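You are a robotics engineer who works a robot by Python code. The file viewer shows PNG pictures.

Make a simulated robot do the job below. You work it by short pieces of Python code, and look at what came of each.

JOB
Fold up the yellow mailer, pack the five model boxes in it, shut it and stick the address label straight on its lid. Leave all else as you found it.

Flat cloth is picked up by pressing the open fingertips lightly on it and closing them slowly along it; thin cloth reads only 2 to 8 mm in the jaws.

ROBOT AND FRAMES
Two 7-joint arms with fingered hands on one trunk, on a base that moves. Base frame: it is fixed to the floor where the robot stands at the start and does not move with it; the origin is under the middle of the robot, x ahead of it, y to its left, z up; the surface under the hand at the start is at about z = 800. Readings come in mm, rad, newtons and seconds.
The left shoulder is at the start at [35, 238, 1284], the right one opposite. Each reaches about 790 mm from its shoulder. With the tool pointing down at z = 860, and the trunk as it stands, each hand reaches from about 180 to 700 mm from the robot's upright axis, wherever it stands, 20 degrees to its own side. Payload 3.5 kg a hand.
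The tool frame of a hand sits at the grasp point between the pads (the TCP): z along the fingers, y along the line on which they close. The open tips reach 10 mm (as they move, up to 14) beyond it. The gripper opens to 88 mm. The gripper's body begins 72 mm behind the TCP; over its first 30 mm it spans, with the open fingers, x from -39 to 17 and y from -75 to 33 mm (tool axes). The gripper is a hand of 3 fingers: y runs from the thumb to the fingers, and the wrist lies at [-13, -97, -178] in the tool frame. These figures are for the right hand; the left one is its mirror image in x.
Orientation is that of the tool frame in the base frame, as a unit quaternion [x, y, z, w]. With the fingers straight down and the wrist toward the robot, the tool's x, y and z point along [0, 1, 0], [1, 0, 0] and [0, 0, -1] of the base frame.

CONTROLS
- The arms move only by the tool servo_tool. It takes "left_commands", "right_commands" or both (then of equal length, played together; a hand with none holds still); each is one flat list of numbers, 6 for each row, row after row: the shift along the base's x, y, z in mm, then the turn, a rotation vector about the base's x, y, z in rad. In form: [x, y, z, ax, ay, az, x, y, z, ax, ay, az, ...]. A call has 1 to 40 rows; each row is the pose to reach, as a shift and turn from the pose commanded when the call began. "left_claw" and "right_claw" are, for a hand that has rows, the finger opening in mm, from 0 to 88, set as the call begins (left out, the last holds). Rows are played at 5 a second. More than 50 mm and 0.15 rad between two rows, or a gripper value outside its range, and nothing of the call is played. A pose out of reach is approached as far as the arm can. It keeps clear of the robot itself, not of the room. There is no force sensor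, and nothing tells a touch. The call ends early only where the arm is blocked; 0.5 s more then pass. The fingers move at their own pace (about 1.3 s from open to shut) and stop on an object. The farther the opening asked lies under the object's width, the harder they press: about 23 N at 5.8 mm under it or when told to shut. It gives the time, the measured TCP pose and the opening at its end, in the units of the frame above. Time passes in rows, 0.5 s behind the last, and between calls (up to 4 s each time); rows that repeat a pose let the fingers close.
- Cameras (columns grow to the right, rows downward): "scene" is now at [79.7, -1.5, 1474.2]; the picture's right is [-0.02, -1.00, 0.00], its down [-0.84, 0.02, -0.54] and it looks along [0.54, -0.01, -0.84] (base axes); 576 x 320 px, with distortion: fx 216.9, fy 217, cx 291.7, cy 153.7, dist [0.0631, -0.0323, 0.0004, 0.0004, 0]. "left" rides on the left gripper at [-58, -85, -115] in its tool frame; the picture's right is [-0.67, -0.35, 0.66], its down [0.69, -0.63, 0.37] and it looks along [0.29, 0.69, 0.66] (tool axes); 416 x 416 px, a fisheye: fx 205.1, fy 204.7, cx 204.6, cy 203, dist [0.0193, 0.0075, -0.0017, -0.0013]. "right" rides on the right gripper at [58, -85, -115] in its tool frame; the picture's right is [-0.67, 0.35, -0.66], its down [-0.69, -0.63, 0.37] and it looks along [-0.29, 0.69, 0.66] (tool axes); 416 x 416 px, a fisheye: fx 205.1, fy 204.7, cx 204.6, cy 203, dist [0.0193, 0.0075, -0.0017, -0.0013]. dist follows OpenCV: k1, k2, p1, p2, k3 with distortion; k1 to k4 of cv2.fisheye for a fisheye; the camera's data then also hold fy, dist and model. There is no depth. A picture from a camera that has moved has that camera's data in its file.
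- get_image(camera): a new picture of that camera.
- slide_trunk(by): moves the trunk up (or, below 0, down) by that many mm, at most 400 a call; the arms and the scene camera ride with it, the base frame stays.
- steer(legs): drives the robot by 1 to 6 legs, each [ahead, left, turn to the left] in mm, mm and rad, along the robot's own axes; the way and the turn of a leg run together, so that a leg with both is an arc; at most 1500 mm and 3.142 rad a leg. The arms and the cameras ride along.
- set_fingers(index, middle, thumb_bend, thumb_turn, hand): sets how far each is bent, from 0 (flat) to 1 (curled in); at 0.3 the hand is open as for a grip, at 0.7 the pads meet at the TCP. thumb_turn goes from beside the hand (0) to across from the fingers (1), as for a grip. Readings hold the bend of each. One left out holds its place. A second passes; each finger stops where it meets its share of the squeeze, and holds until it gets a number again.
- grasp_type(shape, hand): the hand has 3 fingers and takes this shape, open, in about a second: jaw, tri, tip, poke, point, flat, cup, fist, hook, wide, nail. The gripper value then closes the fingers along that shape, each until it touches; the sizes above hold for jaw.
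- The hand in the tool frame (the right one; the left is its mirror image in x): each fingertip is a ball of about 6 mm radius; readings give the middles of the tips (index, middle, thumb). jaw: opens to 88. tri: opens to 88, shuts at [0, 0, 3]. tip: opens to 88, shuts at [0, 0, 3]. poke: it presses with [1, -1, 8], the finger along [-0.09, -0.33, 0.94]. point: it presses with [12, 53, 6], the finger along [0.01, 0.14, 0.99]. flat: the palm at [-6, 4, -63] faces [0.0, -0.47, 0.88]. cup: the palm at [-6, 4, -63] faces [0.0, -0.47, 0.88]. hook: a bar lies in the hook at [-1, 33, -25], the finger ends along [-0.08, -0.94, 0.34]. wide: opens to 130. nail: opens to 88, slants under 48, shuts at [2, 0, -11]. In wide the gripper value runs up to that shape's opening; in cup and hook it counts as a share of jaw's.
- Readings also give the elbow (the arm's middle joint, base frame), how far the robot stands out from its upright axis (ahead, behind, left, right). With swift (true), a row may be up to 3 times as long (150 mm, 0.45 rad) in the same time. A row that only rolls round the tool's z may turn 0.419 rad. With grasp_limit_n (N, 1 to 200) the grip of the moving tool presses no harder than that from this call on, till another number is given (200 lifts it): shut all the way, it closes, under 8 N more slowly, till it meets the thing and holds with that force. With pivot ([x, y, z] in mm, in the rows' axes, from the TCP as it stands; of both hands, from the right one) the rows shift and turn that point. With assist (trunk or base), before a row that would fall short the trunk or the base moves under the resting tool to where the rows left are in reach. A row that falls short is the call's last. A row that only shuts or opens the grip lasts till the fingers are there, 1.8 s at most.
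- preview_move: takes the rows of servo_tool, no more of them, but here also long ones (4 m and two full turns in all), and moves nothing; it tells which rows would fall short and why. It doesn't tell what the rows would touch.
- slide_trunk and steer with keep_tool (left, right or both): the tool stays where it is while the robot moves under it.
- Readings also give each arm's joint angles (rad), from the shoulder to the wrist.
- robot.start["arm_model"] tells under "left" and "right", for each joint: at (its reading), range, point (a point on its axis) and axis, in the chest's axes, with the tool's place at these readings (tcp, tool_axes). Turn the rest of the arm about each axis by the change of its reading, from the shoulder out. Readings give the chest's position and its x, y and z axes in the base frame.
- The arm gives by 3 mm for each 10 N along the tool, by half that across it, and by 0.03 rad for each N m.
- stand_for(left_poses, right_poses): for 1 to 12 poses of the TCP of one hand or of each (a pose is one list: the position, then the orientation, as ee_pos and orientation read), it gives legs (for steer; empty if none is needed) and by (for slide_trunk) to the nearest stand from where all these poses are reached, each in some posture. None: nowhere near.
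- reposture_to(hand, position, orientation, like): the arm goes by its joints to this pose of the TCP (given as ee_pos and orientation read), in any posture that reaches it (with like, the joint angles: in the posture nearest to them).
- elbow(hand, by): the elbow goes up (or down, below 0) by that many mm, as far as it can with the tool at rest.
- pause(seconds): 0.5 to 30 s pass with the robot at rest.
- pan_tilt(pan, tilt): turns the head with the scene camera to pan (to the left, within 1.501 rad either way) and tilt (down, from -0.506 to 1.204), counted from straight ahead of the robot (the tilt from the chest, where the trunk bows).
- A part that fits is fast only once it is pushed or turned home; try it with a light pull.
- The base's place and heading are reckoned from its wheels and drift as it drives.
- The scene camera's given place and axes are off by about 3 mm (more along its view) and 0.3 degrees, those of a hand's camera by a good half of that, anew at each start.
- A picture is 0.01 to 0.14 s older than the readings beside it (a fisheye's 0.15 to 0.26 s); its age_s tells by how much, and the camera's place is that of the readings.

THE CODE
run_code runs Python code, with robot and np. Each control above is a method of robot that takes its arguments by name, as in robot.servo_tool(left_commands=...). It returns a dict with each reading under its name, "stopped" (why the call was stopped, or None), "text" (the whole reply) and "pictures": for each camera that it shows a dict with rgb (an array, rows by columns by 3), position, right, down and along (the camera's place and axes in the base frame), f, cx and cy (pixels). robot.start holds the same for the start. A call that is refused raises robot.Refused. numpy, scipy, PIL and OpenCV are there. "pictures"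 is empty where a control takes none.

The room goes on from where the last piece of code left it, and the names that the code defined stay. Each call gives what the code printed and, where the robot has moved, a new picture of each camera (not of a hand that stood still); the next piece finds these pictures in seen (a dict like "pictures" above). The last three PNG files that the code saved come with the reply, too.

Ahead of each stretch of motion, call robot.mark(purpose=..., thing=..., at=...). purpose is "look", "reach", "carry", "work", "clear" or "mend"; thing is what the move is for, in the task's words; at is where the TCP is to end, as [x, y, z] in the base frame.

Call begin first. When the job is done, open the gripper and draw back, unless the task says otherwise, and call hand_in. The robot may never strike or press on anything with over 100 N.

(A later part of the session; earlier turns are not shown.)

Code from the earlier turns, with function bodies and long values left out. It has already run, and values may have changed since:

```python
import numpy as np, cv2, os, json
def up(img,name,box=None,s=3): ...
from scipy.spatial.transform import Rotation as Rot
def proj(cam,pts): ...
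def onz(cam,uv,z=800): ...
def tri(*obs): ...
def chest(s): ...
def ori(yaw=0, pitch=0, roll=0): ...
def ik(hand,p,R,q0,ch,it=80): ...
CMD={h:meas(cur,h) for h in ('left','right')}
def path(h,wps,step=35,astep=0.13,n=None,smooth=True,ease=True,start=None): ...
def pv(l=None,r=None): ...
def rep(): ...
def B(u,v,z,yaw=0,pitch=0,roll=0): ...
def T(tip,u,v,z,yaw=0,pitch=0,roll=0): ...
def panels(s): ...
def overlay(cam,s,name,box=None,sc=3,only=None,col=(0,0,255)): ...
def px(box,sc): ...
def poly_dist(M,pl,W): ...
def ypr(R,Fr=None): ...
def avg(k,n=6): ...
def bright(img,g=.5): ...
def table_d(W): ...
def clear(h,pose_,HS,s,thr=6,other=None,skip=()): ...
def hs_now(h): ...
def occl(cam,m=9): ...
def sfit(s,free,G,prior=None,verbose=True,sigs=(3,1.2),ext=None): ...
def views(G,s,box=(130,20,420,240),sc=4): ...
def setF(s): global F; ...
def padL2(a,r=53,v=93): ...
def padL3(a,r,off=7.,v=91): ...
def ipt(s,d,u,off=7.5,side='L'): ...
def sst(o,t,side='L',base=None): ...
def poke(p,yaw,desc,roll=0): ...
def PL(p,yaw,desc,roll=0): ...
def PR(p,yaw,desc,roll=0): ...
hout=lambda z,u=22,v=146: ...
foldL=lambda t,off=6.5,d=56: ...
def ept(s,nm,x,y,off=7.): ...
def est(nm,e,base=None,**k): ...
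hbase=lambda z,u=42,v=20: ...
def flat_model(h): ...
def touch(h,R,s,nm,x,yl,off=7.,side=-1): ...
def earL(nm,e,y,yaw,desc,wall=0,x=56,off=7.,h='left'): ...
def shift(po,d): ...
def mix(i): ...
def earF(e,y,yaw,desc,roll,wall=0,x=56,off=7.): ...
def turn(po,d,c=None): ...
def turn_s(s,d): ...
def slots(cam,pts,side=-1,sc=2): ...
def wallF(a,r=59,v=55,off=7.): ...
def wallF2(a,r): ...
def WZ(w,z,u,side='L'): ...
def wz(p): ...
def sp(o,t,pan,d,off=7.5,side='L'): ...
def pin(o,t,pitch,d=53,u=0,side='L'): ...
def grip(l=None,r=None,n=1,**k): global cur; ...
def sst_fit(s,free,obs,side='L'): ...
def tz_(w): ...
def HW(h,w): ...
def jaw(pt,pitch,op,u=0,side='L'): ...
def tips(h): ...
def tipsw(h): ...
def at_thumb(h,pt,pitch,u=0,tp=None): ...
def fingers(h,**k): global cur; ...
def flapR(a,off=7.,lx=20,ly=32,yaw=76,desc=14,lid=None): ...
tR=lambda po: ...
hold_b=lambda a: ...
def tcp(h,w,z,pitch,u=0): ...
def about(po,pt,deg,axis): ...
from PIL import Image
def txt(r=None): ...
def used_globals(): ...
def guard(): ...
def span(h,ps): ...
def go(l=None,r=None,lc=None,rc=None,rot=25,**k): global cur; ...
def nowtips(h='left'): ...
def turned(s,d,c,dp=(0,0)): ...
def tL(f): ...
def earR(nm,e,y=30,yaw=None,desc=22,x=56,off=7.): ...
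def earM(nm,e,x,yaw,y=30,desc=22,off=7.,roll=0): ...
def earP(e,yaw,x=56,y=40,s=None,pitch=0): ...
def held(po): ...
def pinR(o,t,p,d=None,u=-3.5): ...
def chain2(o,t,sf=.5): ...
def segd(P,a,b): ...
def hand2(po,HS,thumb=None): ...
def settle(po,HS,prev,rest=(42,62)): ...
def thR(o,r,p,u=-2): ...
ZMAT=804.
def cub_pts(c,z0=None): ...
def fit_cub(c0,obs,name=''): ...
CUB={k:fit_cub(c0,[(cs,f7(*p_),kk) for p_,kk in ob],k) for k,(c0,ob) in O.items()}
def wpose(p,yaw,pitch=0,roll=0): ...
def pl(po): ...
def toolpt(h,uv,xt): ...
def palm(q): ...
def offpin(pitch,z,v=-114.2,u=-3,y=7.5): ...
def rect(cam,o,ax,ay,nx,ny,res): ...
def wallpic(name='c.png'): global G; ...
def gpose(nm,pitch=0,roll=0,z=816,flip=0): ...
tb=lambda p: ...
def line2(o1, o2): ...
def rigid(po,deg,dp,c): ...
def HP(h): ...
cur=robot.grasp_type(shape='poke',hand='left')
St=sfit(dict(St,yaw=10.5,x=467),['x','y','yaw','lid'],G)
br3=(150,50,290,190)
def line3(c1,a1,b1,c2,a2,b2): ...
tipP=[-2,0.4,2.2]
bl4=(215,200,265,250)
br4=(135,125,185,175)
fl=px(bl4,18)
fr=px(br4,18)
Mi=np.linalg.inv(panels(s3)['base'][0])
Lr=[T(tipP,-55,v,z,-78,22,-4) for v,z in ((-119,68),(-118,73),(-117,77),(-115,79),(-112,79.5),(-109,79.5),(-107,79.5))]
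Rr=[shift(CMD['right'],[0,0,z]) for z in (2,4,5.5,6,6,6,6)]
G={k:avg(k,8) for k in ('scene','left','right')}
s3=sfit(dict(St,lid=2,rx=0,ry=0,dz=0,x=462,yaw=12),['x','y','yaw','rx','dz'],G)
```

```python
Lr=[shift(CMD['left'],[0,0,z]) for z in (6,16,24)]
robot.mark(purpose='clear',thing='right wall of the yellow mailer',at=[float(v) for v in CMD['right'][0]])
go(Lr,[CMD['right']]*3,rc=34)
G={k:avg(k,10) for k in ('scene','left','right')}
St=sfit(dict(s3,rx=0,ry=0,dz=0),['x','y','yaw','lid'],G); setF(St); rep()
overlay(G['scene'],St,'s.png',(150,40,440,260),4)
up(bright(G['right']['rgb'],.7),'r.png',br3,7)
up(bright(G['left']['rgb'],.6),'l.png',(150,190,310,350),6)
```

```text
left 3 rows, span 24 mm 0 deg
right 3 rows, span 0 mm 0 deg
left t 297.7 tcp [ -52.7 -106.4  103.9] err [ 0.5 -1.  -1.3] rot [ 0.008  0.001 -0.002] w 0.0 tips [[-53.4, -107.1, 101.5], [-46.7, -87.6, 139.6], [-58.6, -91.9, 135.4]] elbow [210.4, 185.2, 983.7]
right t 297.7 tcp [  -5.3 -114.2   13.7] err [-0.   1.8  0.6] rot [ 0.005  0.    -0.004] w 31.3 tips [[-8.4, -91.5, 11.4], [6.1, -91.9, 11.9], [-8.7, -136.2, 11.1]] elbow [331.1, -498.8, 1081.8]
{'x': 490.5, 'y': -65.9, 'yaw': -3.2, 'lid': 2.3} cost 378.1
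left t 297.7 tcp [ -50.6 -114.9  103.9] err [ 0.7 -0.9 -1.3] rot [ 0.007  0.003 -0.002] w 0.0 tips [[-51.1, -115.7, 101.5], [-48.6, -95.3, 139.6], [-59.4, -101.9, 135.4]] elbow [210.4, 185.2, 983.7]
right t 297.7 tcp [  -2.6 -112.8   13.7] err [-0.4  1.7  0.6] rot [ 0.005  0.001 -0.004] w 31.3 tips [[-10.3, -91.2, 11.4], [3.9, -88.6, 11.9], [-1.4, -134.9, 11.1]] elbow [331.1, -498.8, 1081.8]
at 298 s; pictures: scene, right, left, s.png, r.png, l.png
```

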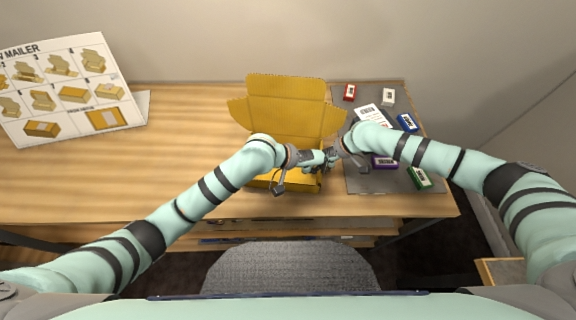

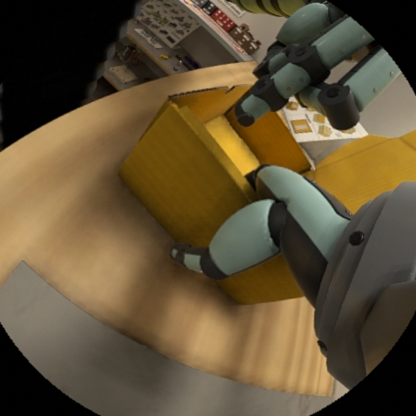

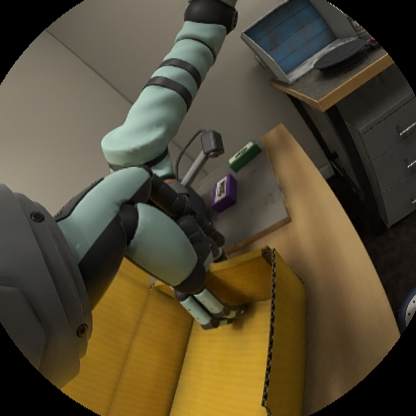

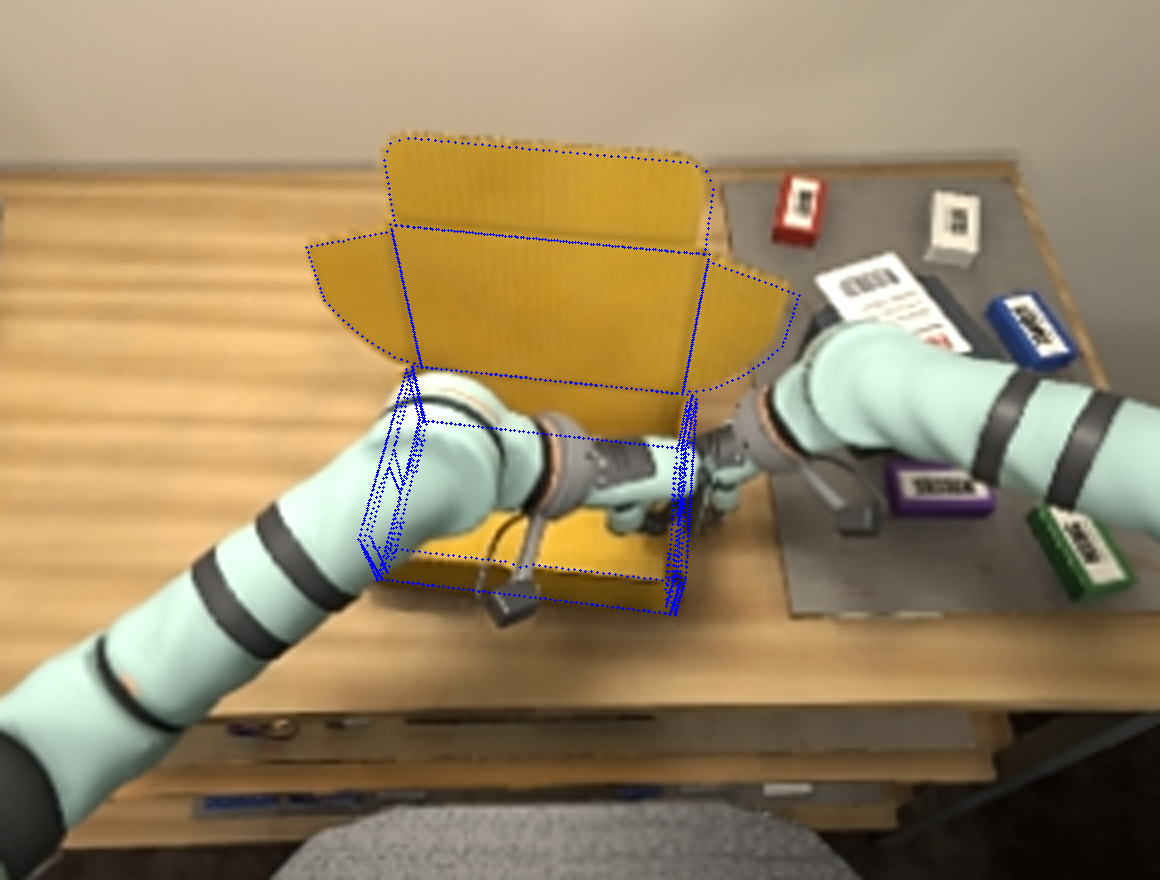

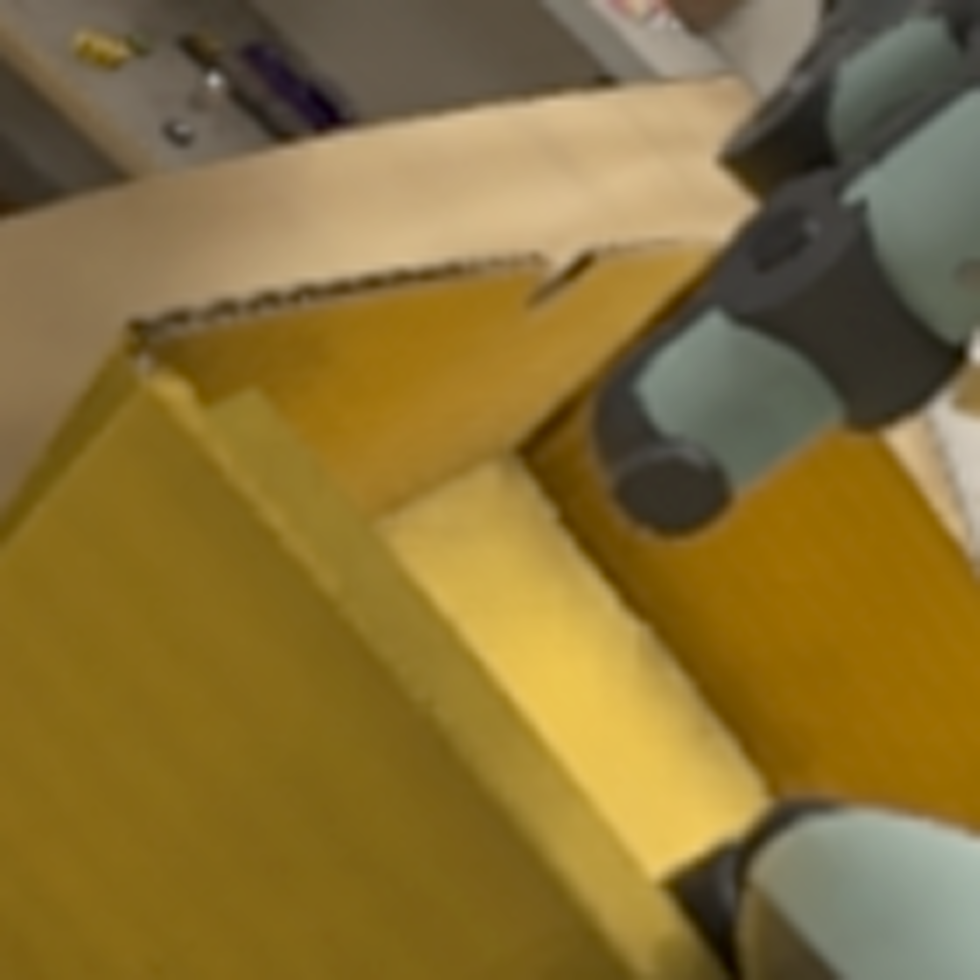

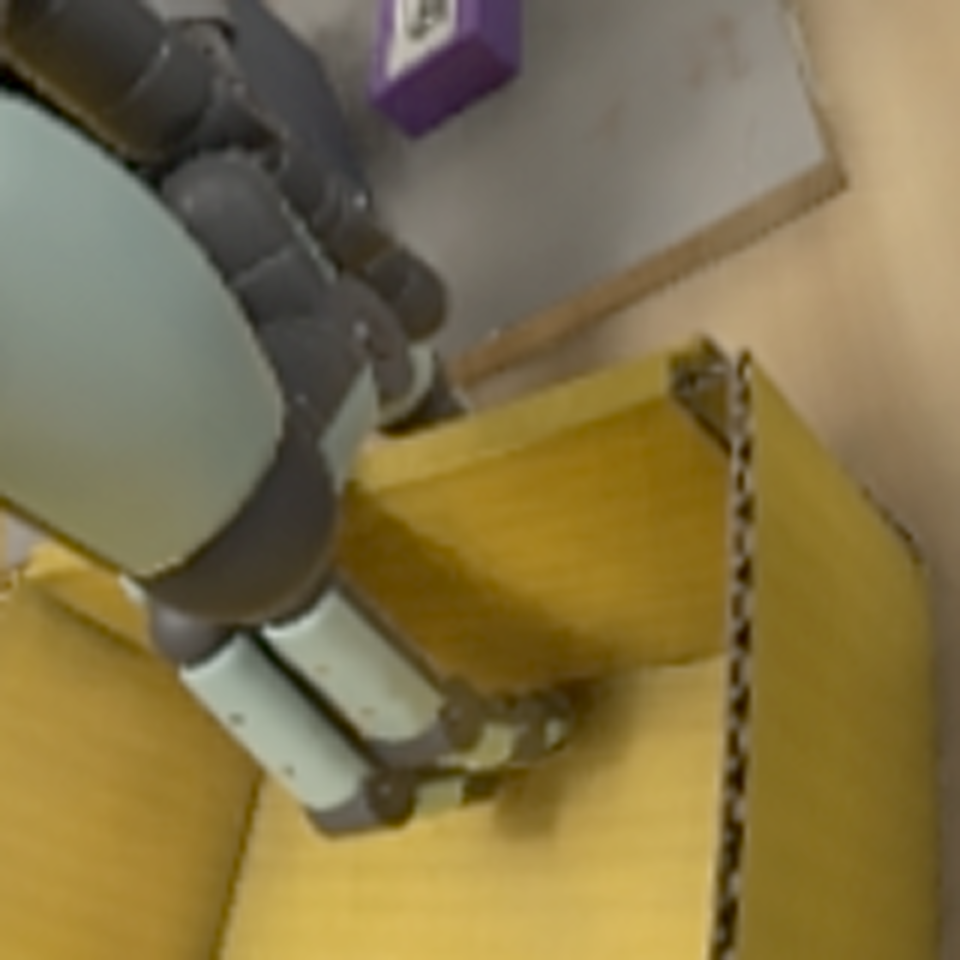

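```python
G={k:avg(k,12) for k in ('scene','left','right')}
bs=(325,70,465,210); bl5=(195,110,305,240)
up(bright(G['scene']['rgb'],.8),'s.png',bs,8)
up(bright(G['left']['rgb'],.6),'l.png',bl5,8)
up(bright(G['right']['rgb'],.7),'r.png',(0,208,416,416),3)
print(ZMAT)
```

```text
804.0
at 298 s; pictures: s.png, l.png, r.png
```

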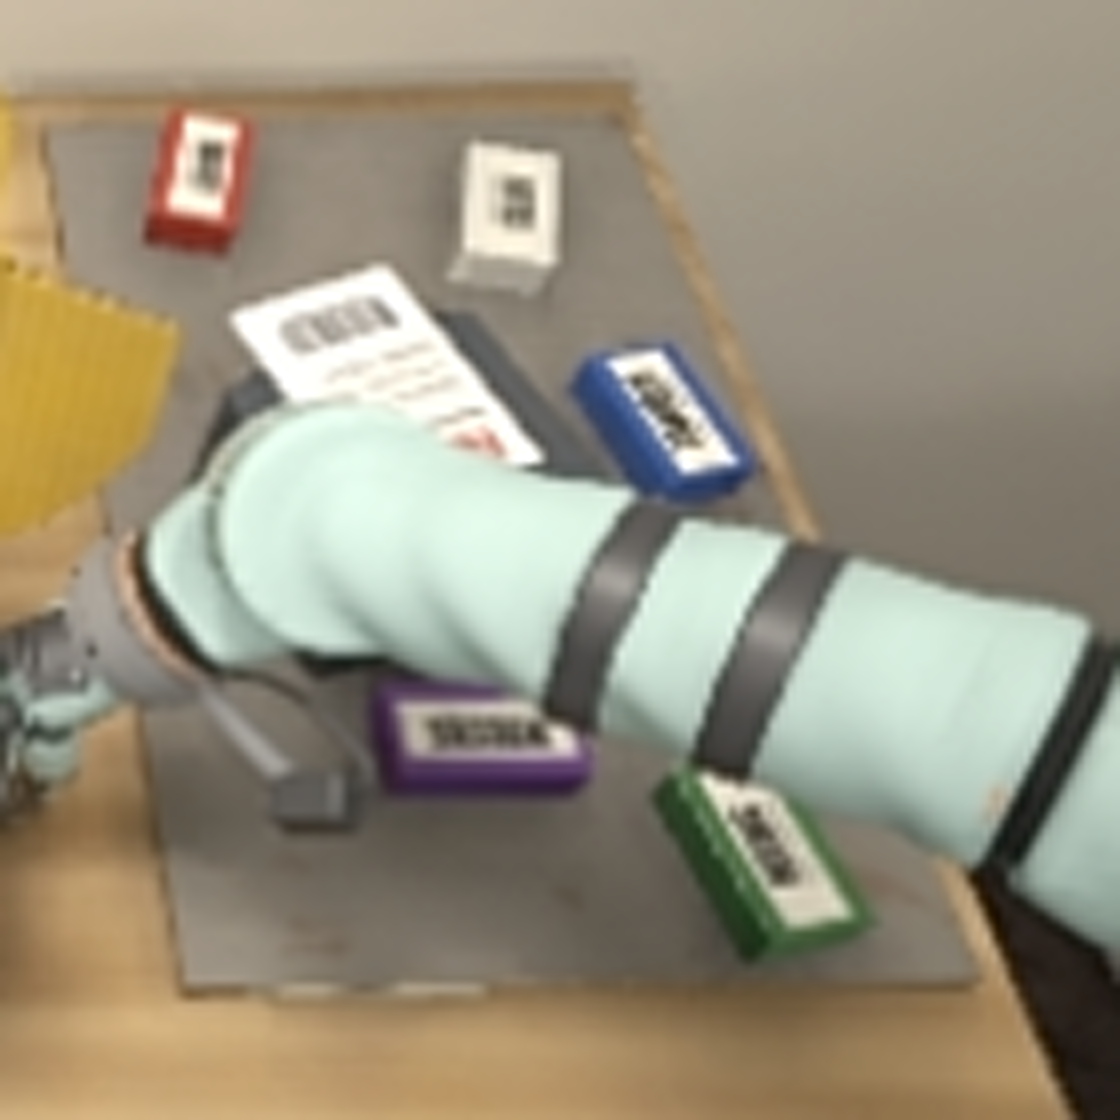

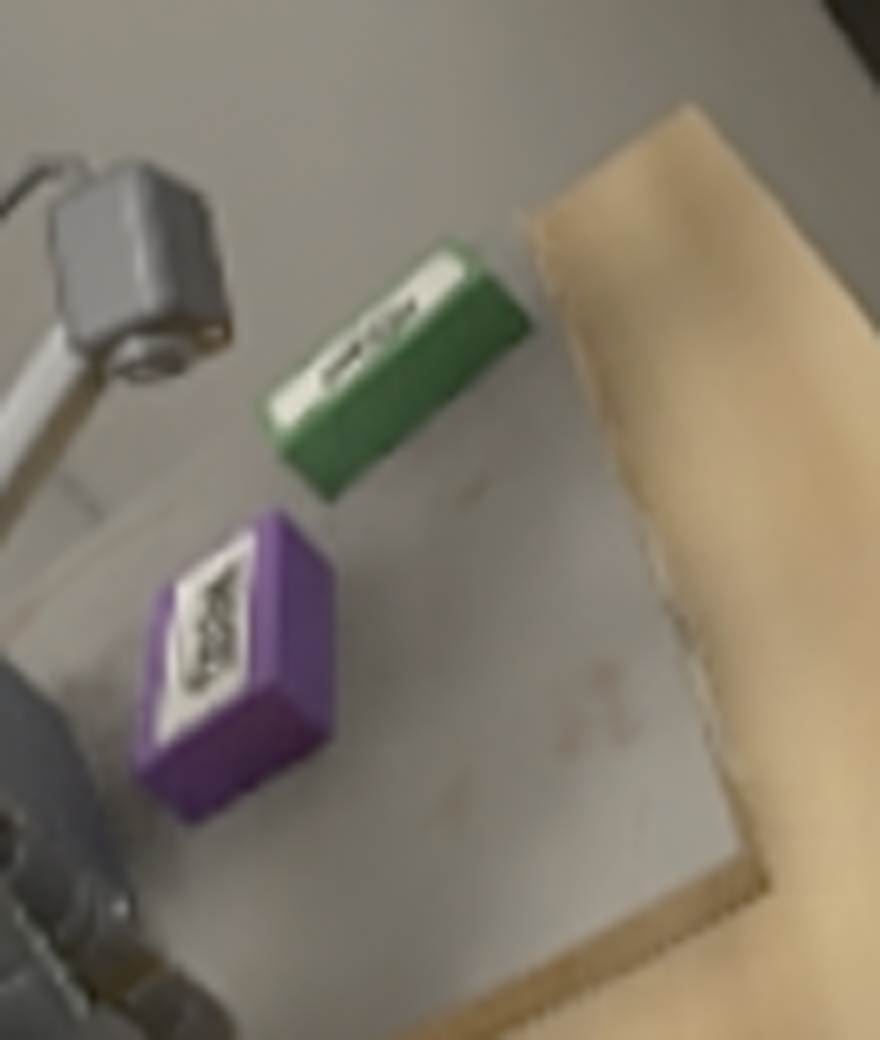

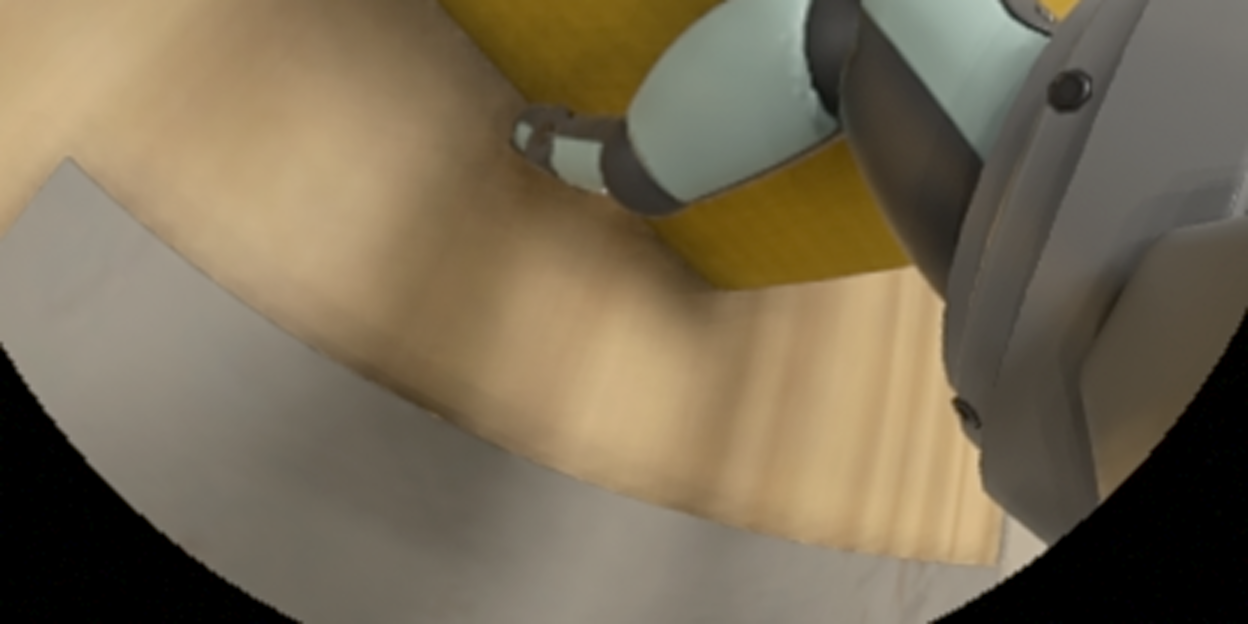

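```python
fs=px(bs,8); fl=px(bl5,8); fr=px((0,208,416,416),3)
S_,L_,R_=G['scene'],G['left'],G['right']
print('mat top',tri((L_,fl(745,848)),(R_,fr(68,157))),tri((L_,fl(745,848)),(R_,fr(68,157)),(S_,fs(186,987))))
print('mat bottom on table',onz(L_,fl(770,885),800),'far-left',onz(R_,fr(998,565),810),onz(S_,fs(47,128),810))
print('purple top near-left',tri((L_,fl(272,690)),(S_,fs(385,762))),'bottom',tri((L_,fl(333,738)),(S_,fs(385,793))))
print('green top near-left',tri((L_,fl(487,275)),(S_,fs(775,940))),'bottom',tri((L_,fl(533,325)),(S_,fs(748,957))))
```

```text
mat top (array([ 411.55491648, -268.81632267,  813.98316524]), array([0., 0.])) (array([ 411.14778104, -268.69665571,  813.41799122]), array([0.7, 0.3, 0.9]))
mat bottom on table [ 413.87310495 -273.41922269  800.        ] far-left [ 874.45488164 -225.81785889  810.        ] [ 887.93785529 -226.17146985  810.        ]
purple top near-left (array([ 498.36686647, -346.07654832,  838.45230792]), array([1.6, 1.6])) bottom (array([ 498.2467489 , -352.36574229,  816.81106669]), array([0., 0.]))
green top near-left (array([ 439.04464882, -480.01391637,  834.22939517]), array([1.5, 1.5])) bottom (array([ 438.73285232, -479.12783716,  816.11717774]), array([0.6, 0.6]))
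at 298 s; pictures: none, as the robot has not moved
```

```python
ZMAT=814.
O={'purple':[(L_,fl(272,690),(1,1,1)),(L_,fl(135,770),(1,-1,1)),(L_,fl(275,510),(-1,1,1)),(L_,fl(160,585),(-1,-1,1)),(L_,fl(333,738),(1,1,0)),(L_,fl(192,822),(1,-1,0)),(L_,fl(335,568),(-1,1,0)),(S_,fs(375,683),(1,-1,1)),(S_,fs(385,762),(1,1,1)),(S_,fs(592,762),(-1,1,1)),(S_,fs(385,793),(1,1,0)),(S_,fs(580,793),(-1,1,0))],
'green':[(L_,fl(487,275),(-1,1,1)),(L_,fl(280,447),(1,1,1)),(L_,fl(455,238),(-1,-1,1)),(L_,fl(255,410),(1,-1,1)),(L_,fl(533,325),(-1,1,0)),(L_,fl(333,500),(1,1,0)),(S_,fs(775,943),(-1,1,1)),(S_,fs(875,922),(-1,-1,1)),(S_,fs(675,772),(1,1,1)),(S_,fs(748,957),(-1,1,0)),(S_,fs(653,797),(1,1,0))],
'red':[(S_,fs(173,112),(1,1,1)),(S_,fs(252,117),(1,-1,1)),(S_,fs(152,215),(-1,1,1)),(S_,fs(235,225),(-1,-1,1)),(S_,fs(147,243),(-1,1,0)),(S_,fs(225,255),(-1,-1,0))],
'white':[(S_,fs(467,142),(1,1,1)),(S_,fs(560,150),(1,-1,1)),(S_,fs(462,257),(-1,1,1)),(S_,fs(558,265),(-1,-1,1)),(S_,fs(450,282),(-1,1,0)),(S_,fs(540,295),(-1,-1,0))],
'blue':[(S_,fs(590,357),(1,1,1)),(S_,fs(675,343),(1,-1,1)),(S_,fs(672,487),(-1,1,1)),(S_,fs(757,465),(-1,-1,1)),(S_,fs(570,385),(1,1,0)),(S_,fs(655,503),(-1,1,0)),(S_,fs(735,490),(-1,-1,0))]}
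OLD={k:v.copy() for k,v in CUB.items()}
for k,o in O.items(): CUB[k]=fit_cub(CUB[k],o,k)
print({k:(CUB[k]-OLD[k])[:2].round(0) for k in O})
for z in (873,880,890): print(z,[onz(S_,fs(*p),z)[:2].round(0).tolist() for p in ((230,318),(385,265),(545,460))])
print('disp near bottom corner',onz(L_,fl(135,895),814),'top corners',onz(S_,fs(228,392),880),onz(S_,fs(478,312),880))
print(onz(S_,fs(1380/3*8-325*8,645/3*8-70*8),800))
```

```text
purple [ 522.8 -389.6   94.4   75.3   38.4   21.4] res 2.2
green [ 479.3 -488.5   17.    72.5   38.7   20.9] res 1.0
red [ 838.5 -298.8   -9.7   76.9   39.1   19. ] res 0.5
white [ 822.6 -445.8   -9.1   80.2   43.2   18.8] res 0.4
blue [ 695.1 -496.6   17.4   73.7   40.5   17.5] res 0.6
{'purple': array([-7., 10.]), 'green': array([-6., 13.]), 'red': array([-15.,  11.]), 'white': array([-13.,  13.]), 'blue': array([-17.,  18.])}
873 [[699.0, -292.0], [735.0, -363.0], [628.0, -415.0]]
880 [[692.0, -290.0], [728.0, -360.0], [622.0, -411.0]]
890 [[683.0, -287.0], [718.0, -355.0], [614.0, -406.0]]
disp near bottom corner [ 557.17120843 -340.43667003  814.        ] top corners [ 650.43471044 -286.33429769  880.        ] [ 702.5615524  -395.95870865  880.        ]
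[ 374.69770566 -587.62165235  800.        ]
at 298 s; pictures: none, as the robot has not moved
```

```python
CUB['disp']=np.array([627,-365,25.4,109,121,66.])
OBS={k:np.r_[CUB[k],814.] for k in CUB}
OBS['label']=np.array([665,-345,26,118,82,2,876.]); OBS['mat']=np.array([657,-405,5.3,475,316,14,800.])
def boxd(o,W):
    x,y,yaw,L,Wd,H,z0=o; q=Rot.from_euler('z',-yaw,degrees=True).apply(W-[x,y,z0+H/2]); d=np.abs(q)-[L/2,Wd/2,H/2]
    return np.linalg.norm(np.maximum(d,0),axis=1)+np.minimum(d.max(1),0)
def held(L=75,Wd=40,z0=-8.5,z1=12.5):
    g=np.array([[a*(Wd/2-1),b*(L/2-1),c] for a in np.linspace(-1,1,5) for b in np.linspace(-1,1,9) for c in (z0+1,z1-1)]); return g,np.ones(len(g)),np.array(['BOX']*len(g))
def cat(*hs): return tuple(np.concatenate(x) for x in zip(*hs))
def chk(h,poses,HS,s=None,thr=6,skip=(),other=None):
    for i,po in enumerate(poses):
        hs=HS(i) if callable(HS) else HS
        o=clear(h,po,hs,(s(i) if callable(s) else s) or St,thr,other=other(i) if callable(other) else other,skip=skip); W=hs[0]@po[1].T+po[0]
        for k,ob in OBS.items():
            if k in skip: continue
            d=boxd(ob,W)-hs[1]
            for n in set(hs[2][d<thr]): o[n+'-'+k]=round(float(d[hs[2]==n].min()),1)
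        if o: print('  row',i+1,dict(sorted(o.items(),key=lambda kv:kv[1])[:6]))
def armobs(h,poses,q=None,ch=None,s=None):
    q=np.array(cur[h+'_joint angles']) if q is None else q; ch=ch or chest(cur); best={}
    for i,(p,R) in enumerate(poses):
        q,e,pts=ik(h,p,R,q,ch); W=np.vstack([pts[1]+(pts[3]-pts[1])*np.linspace(.3,1,8)[:,None],pts[3]+(pts[5]-pts[3])*np.linspace(0,1,14)[:,None]])
        D={'table':table_d(W).min()-50,'err':-e,'near':np.linalg.norm(pts[5]-pts[1]),'far':-np.linalg.norm(pts[5]-pts[1])}
        for k in ('disp','label'): 
            if k in OBS: D[k]=boxd(OBS[k],W).min()-48
        for k,(M,pl_) in panels((s(i) if callable(s) else s) or St).items():
            if k in('lid','tuck','fL','fR'): D[k]=poly_dist(M,pl_,W)[0].min()-48
        for k,v in D.items():
            if k not in best or v<best[k][0]: best[k]=(round(float(v)),i+1)
    print(h,'arm',best,'end elbow',pts[3].round(0),q.round(2)); return q
def gp(nm,dz=0,pitch=0):
    c=CUB[nm]; return wpose([c[0],c[1],826.5+dz],c[2],pitch)
park=wpose([450,290,1000],-65,10)
Lr=path('left',[B(-56,-85,125,-72,20),B(-60,60,160,-66,15),park],step=45)
c0=CMD['right']; hy=ypr(c0[1])[0]+St['yaw']; print(hy,c0[0])
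wps=[shift(c0,[0,0,48]),wpose(c0[0]+[0,-10,85],hy,1),wpose([500,-290,905],94.4),gp('purple',45)]
Rr=[c0]+path('right',wps,step=40)
chk('left',Lr,HP('left'),other=lambda i:(Rr[min(i,len(Rr)-1)],HW('right',50)))
chk('right',Rr+[gp('purple',20),gp('purple')],lambda i:HW('right',min(92,34+13*i)))
armobs('left',Lr); armobs('right',Rr+[gp('purple')]); pv(Lr,Rr); print(len(Lr),len(Rr))
```

```text
94.84338498951406 [ 481.97855922 -180.16478283  813.10805277]
  row 1 {'palm-sR-': -1.2, 'palm-iR-': -0.4, 'ix2-base+': 1.4, 'mi2-base+': 1.4, 'palm-oR+': 2.7, 'th2-table': 3.8}
  row 12 {'ix2-mat': 3.5, 'mi2-mat': 4.5, 'th1-purple': 5.5, 'th2-mat': 5.5}
left arm {'table': (158, 1), 'err': (0, 12), 'near': (349, 5), 'far': (-450, 12), 'disp': (345, 1), 'label': (364, 1), 'lid': (132, 1), 'fL': (139, 2), 'fR': (191, 1), 'tuck': (131, 1)} end elbow [ 121.  404. 1149.] [ 0.27  1.22 -0.16  1.6   2.4  -1.49 -0.73]
right arm {'table': (137, 1), 'err': (0, 11), 'near': (419, 5), 'far': (-502, 11), 'disp': (81, 1), 'label': (104, 1), 'lid': (75, 1), 'fL': (279, 1), 'fR': (25, 1), 'tuck': (79, 3)} end elbow [ 295. -570. 1122.] [ 0.64  1.03 -0.93  1.3   2.28 -1.23 -1.2 ]
preview: every row is in reach
left fingertips at the last pose, as now bent (base frame): [[450.0, 288.0, 996.0], [454.0, 301.0, 1038.0], [444.0, 295.0, 1033.0]]
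right fingertips at the last pose, as now bent (base frame): [[517.0, -367.0, 870.0], [530.0, -365.0, 870.0], [522.0, -411.0, 870.0]]
12 10
at 298 s; pictures: scene
```

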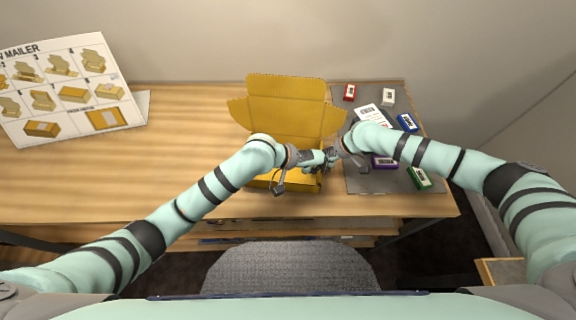

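```python
Rr=path('right',wps,step=40,n=11)
chk('left',Lr,HP('left'),other=lambda i:(Rr[min(i,len(Rr)-1)],HW('right',50)))
chk('right',Rr,lambda i:HW('right',min(92,34+13*i)))
robot.mark(purpose='reach',thing='purple model box',at=[float(v) for v in gp('purple')[0]])
go(Lr,Rr,rc=92,rot=30)
G={k:avg(k,6) for k in ('scene','right')}
def cubview(cam,names,name,box=None,sc=3,g=.75):
    img=bright(cam['rgb'],g); box=box or (0,0,img.shape[1],img.shape[0])
    im=cv2.resize(img[box[1]:box[3],box[0]:box[2]],None,fx=sc,fy=sc,interpolation=cv2.INTER_CUBIC)
    for nm in names:
        P_=cub_pts(OBS[nm][:6],OBS[nm][6])
        for k1 in P_:
            for k2 in P_:
                if k1<k2 and sum(a!=b for a,b in zip(k1,k2))==1:
                    w=P_[k1]+(P_[k2]-P_[k1])*np.linspace(0,1,max(2,int(np.linalg.norm(P_[k2]-P_[k1])/3)))[:,None]
                    for u in (proj(cam,w)-box[:2]+.5)*sc-.5:
                        if abs(u).max()<4000: cv2.circle(im,(int(round(u[0])),int(round(u[1]))),1,(0,255,255),-1)
    Image.fromarray(im).save(name)
cubview(G['right'],['purple','disp','green'],'r.png',sc=2.5 and 3)
cubview(G['scene'],list(OBS),'s.png',(325,70,465,210),7)
```

```text
row 1 {'HAND ix2/palm': 27.0}
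left 12 rows, span 477 mm 13 deg
right 11 rows, span 221 mm 2 deg
left t 301.4 tcp [-59.4 351.6 200. ] err [ 0.6 -1.6  0. ] rot [0.004 0.003 0.   ] w 0.0 tips [[-60.7, 349.2, 197.1], [-57.4, 363.3, 239.1], [-67.8, 357.0, 233.7]] elbow [122.1, 404.3, 1150.6]
right t 301.4 tcp [  49.7 -319.8   72.5] err [-0.4  1.6  1. ] rot [ 0.006 -0.001 -0.004] w 91.0 tips [[38.2, -268.6, 71.8], [52.0, -266.8, 70.1], [56.4, -372.1, 71.8]] elbow [288.5, -589.4, 1148.1]
at 301 s; pictures: scene, right, left, r.png, s.png
```

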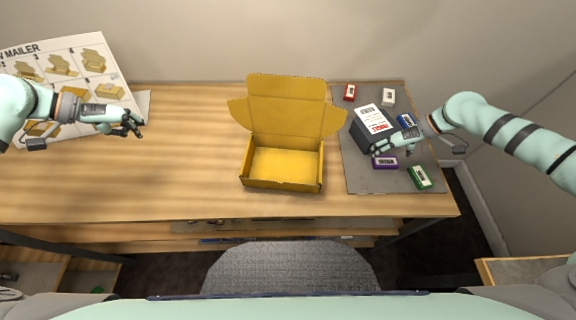

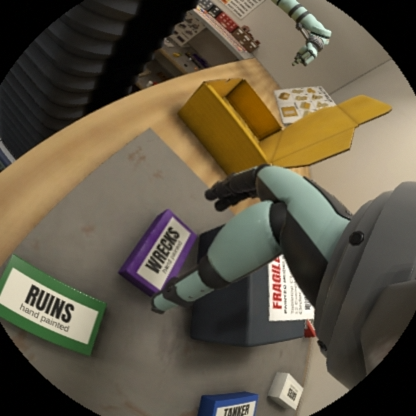

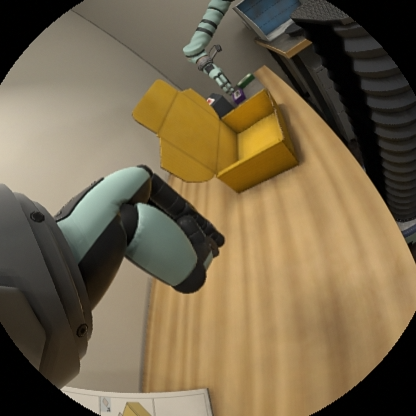

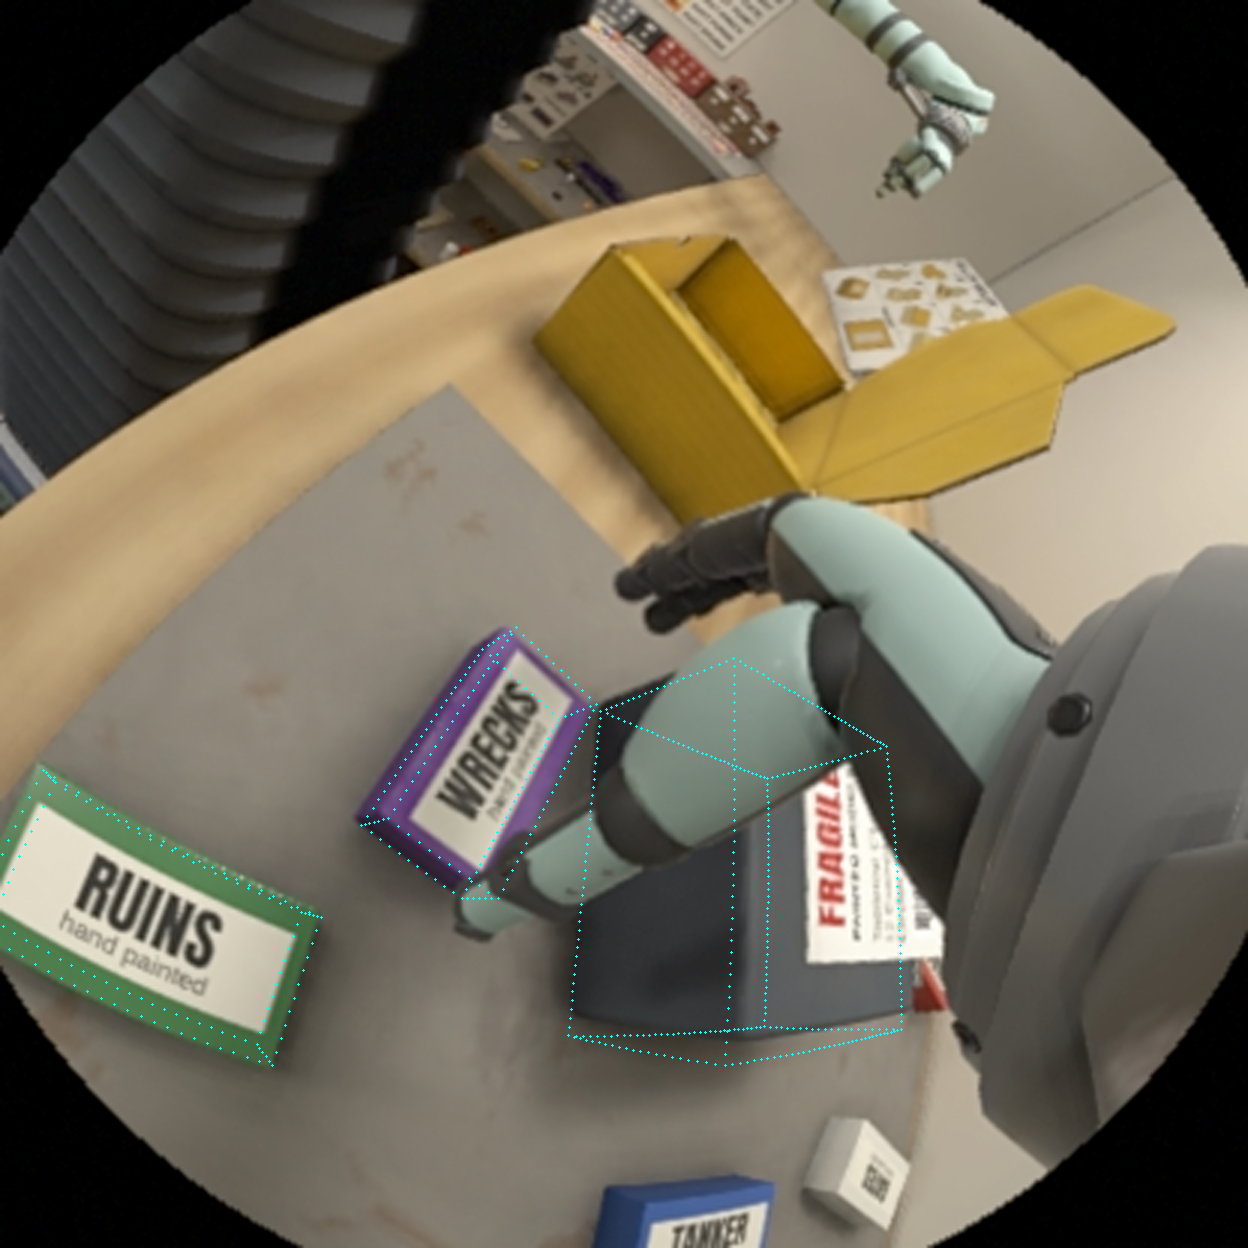

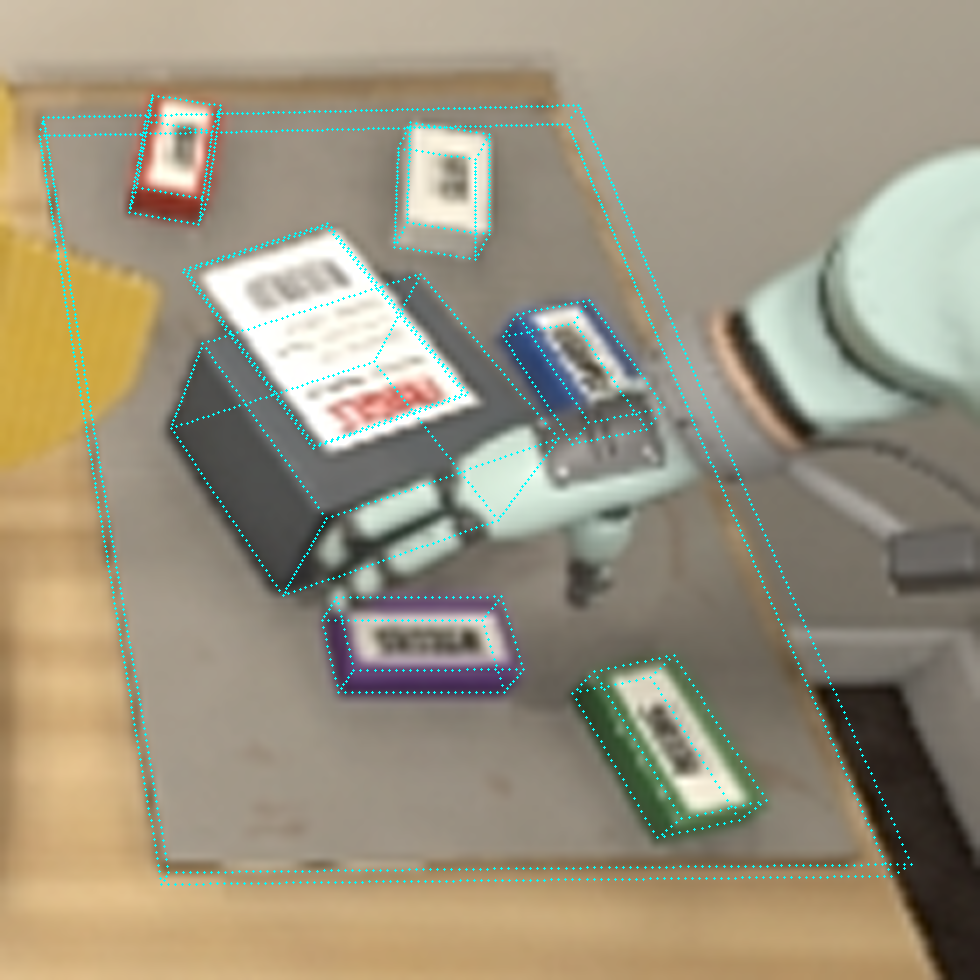

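```python
G['left']=avg('left',4); Gp=dict(G)
R_=G['right']; fr=px((0,0,416,416),3); fs=px((325,70,465,210),7); S2=G['scene']
O['purple']+=[(R_,fr(505,628),(1,1,1)),(R_,fr(590,710),(1,-1,1)),(R_,fr(372,818),(-1,1,1)),(R_,fr(358,815),(-1,1,0))]*2
O['green']+=[(R_,fr(40,765),(-1,1,1)),(R_,fr(318,916),(1,1,1)),(R_,fr(272,1065),(1,-1,1))]*2
for k in ('purple','green'): CUB[k]=fit_cub(CUB[k],O[k],k); OBS[k]=np.r_[CUB[k],814.]
print('label corner',tri((R_,fr(807,963)),(S2,fs(482,402))))
St=sfit(St,['x','y','yaw','front','back','lid','fL','fR','tuck'],G); setF(St)
views(G,St,box=(200,50,380,220),sc=6)
```

```text
purple [ 522.1 -390.5   93.9   74.6   40.5   18.7] res 2.3
green [ 478.5 -488.5   16.8   73.1   38.7   21.1] res 1.1
label corner (array([ 614.45295592, -407.42900969,  888.9444472 ]), array([0.7, 0.7]))
{'x': 490.3, 'y': -64.7, 'yaw': -1.8, 'front': 84.8, 'back': 82.3, 'lid': 4.6, 'fL': -2.4, 'fR': 1.7, 'tuck': 6.3} cost 411.3
at 301 s; pictures: s.png, l.png, r.png
```

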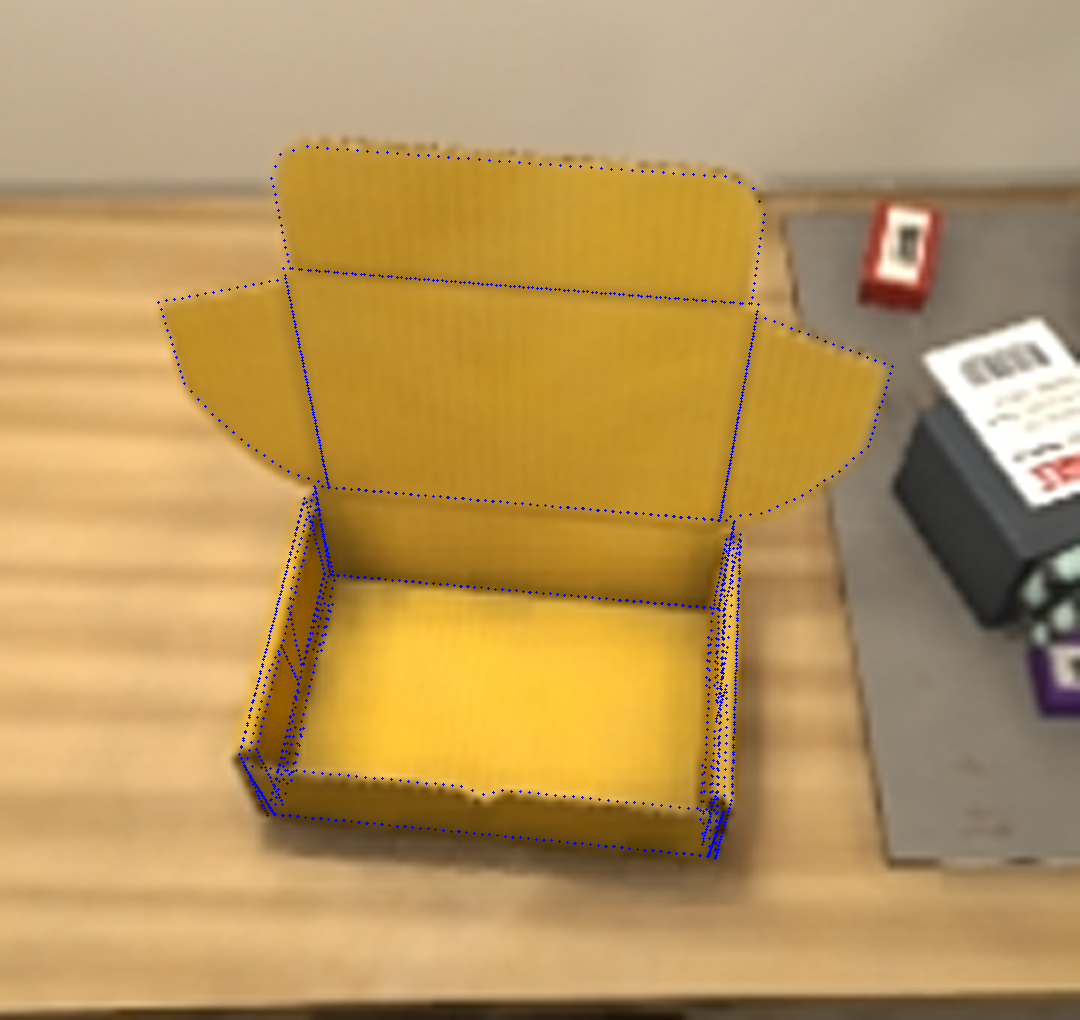

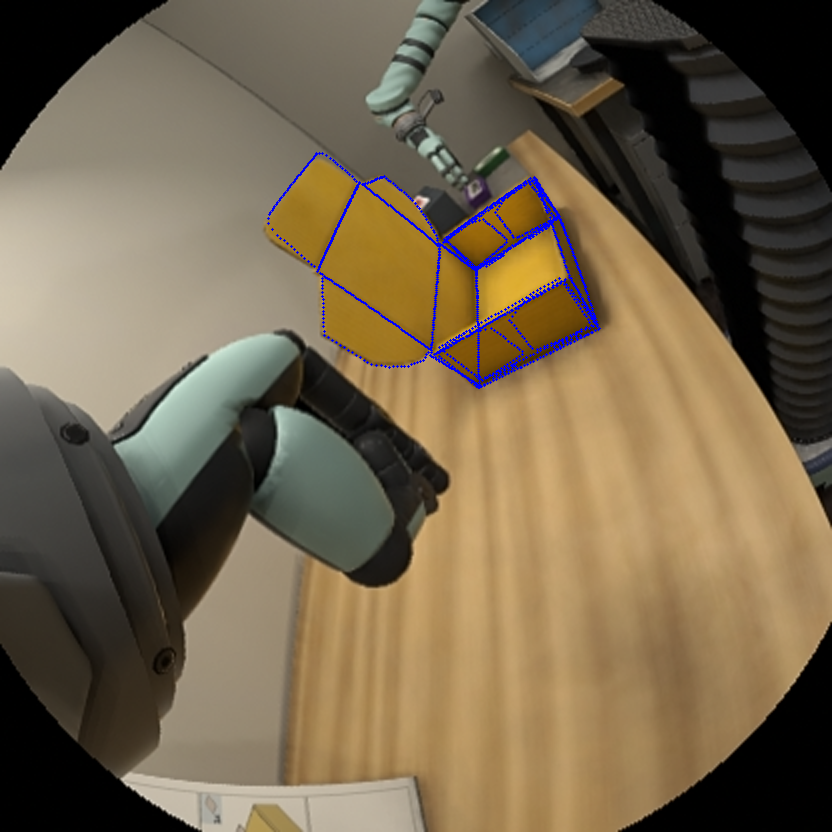

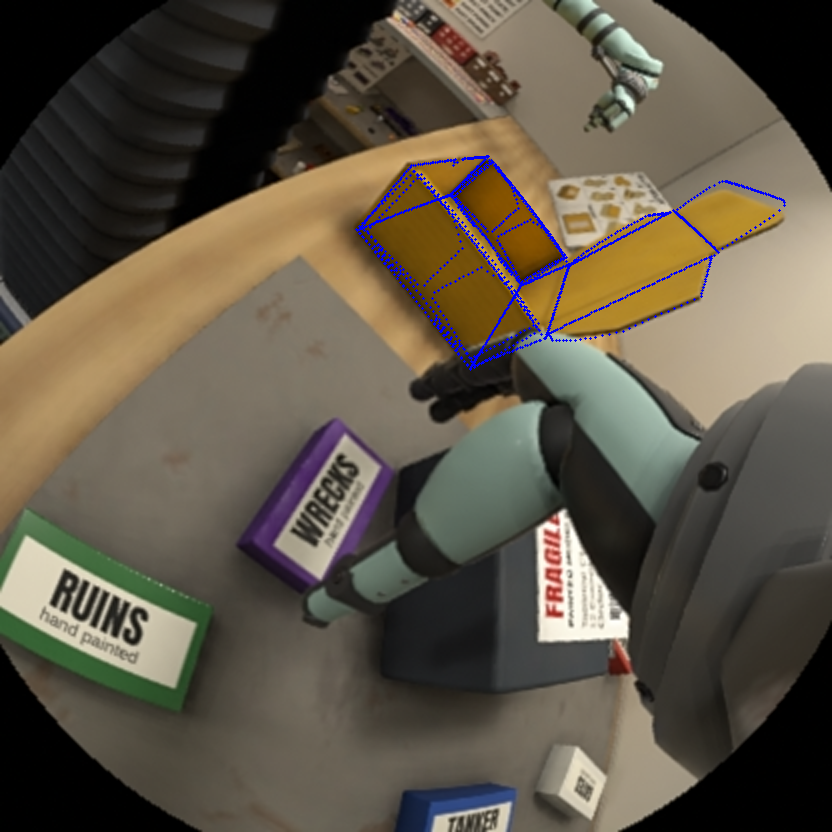

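```python
St.update(yaw=-2.4,y=-65.2,tuck=2,fL=0,fR=0,back=84,lid=3); setF(St)
CUB['disp']=np.array([622,-362,25.4,109,116,75.]); OBS['disp']=np.r_[CUB['disp'],814.]; OBS['label']=np.array([650,-347,26,118,78,2,888.])
def gp(nm,dz=0,pitch=0):
    c=CUB[nm]; R=ori(c[2],pitch); return (np.array([c[0],c[1],824.5+dz])-R@[-1,0,2],R)
Rr=path('right',[gp('purple')],n=4)
chk('right',Rr,HW('right',92),thr=5)
robot.mark(purpose='reach',thing='purple model box',at=[float(v) for v in Rr[-1][0]])
go(None,Rr)
grip(r=60,grasp_limit_n=14); print(cur['right_fingertips'])
up(avg('right',3)['rgb'],'r.png',None,2)
```

```text
row 4 {'ix2-mat': 3.5, 'mi2-mat': 4.5}
right 4 rows, span 45 mm 0 deg
left t 302.7 tcp [-54.5 351.9 199.7] err [ 0.7 -1.3 -0.3] rot [0.004 0.003 0.   ] w 0.0 tips [[-55.8, 349.6, 196.8], [-52.3, 363.6, 238.8], [-62.9, 357.4, 233.4]] elbow [122.1, 404.3, 1150.6]
right t 302.7 tcp [  44.7 -322.3   26.8] err [0.3 1.4 0.3] rot [ 0.006  0.    -0.006] w 91.0 tips [[34.4, -270.9, 26.1], [48.2, -269.3, 24.4], [50.2, -374.7, 26.1]] elbow [291.5, -571.4, 1123.6]
left t 303.8 tcp [-54.5 351.9 199.5] err [ 0.7 -1.3 -0.5] rot [0.004 0.003 0.   ] w 0.0 tips [[-55.8, 349.6, 196.6], [-52.3, 363.6, 238.6], [-62.9, 357.4, 233.2]] elbow [122.1, 404.3, 1150.6]
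right t 303.8 tcp [  44.5 -322.3   26.7] err [0.1 1.4 0.2] rot [ 0.006 -0.002 -0.002] w 69.4 tips [[34.7, -281.7, 24.1], [48.8, -279.2, 24.0], [49.2, -362.8, 23.3]] elbow [291.5, -571.4, 1123.6]
[[5.4, 41.4, 2.8], [-8.9, 42.4, 3.0], [-0.3, -40.8, 3.2]]
at 304 s; pictures: scene, right, r.png
```

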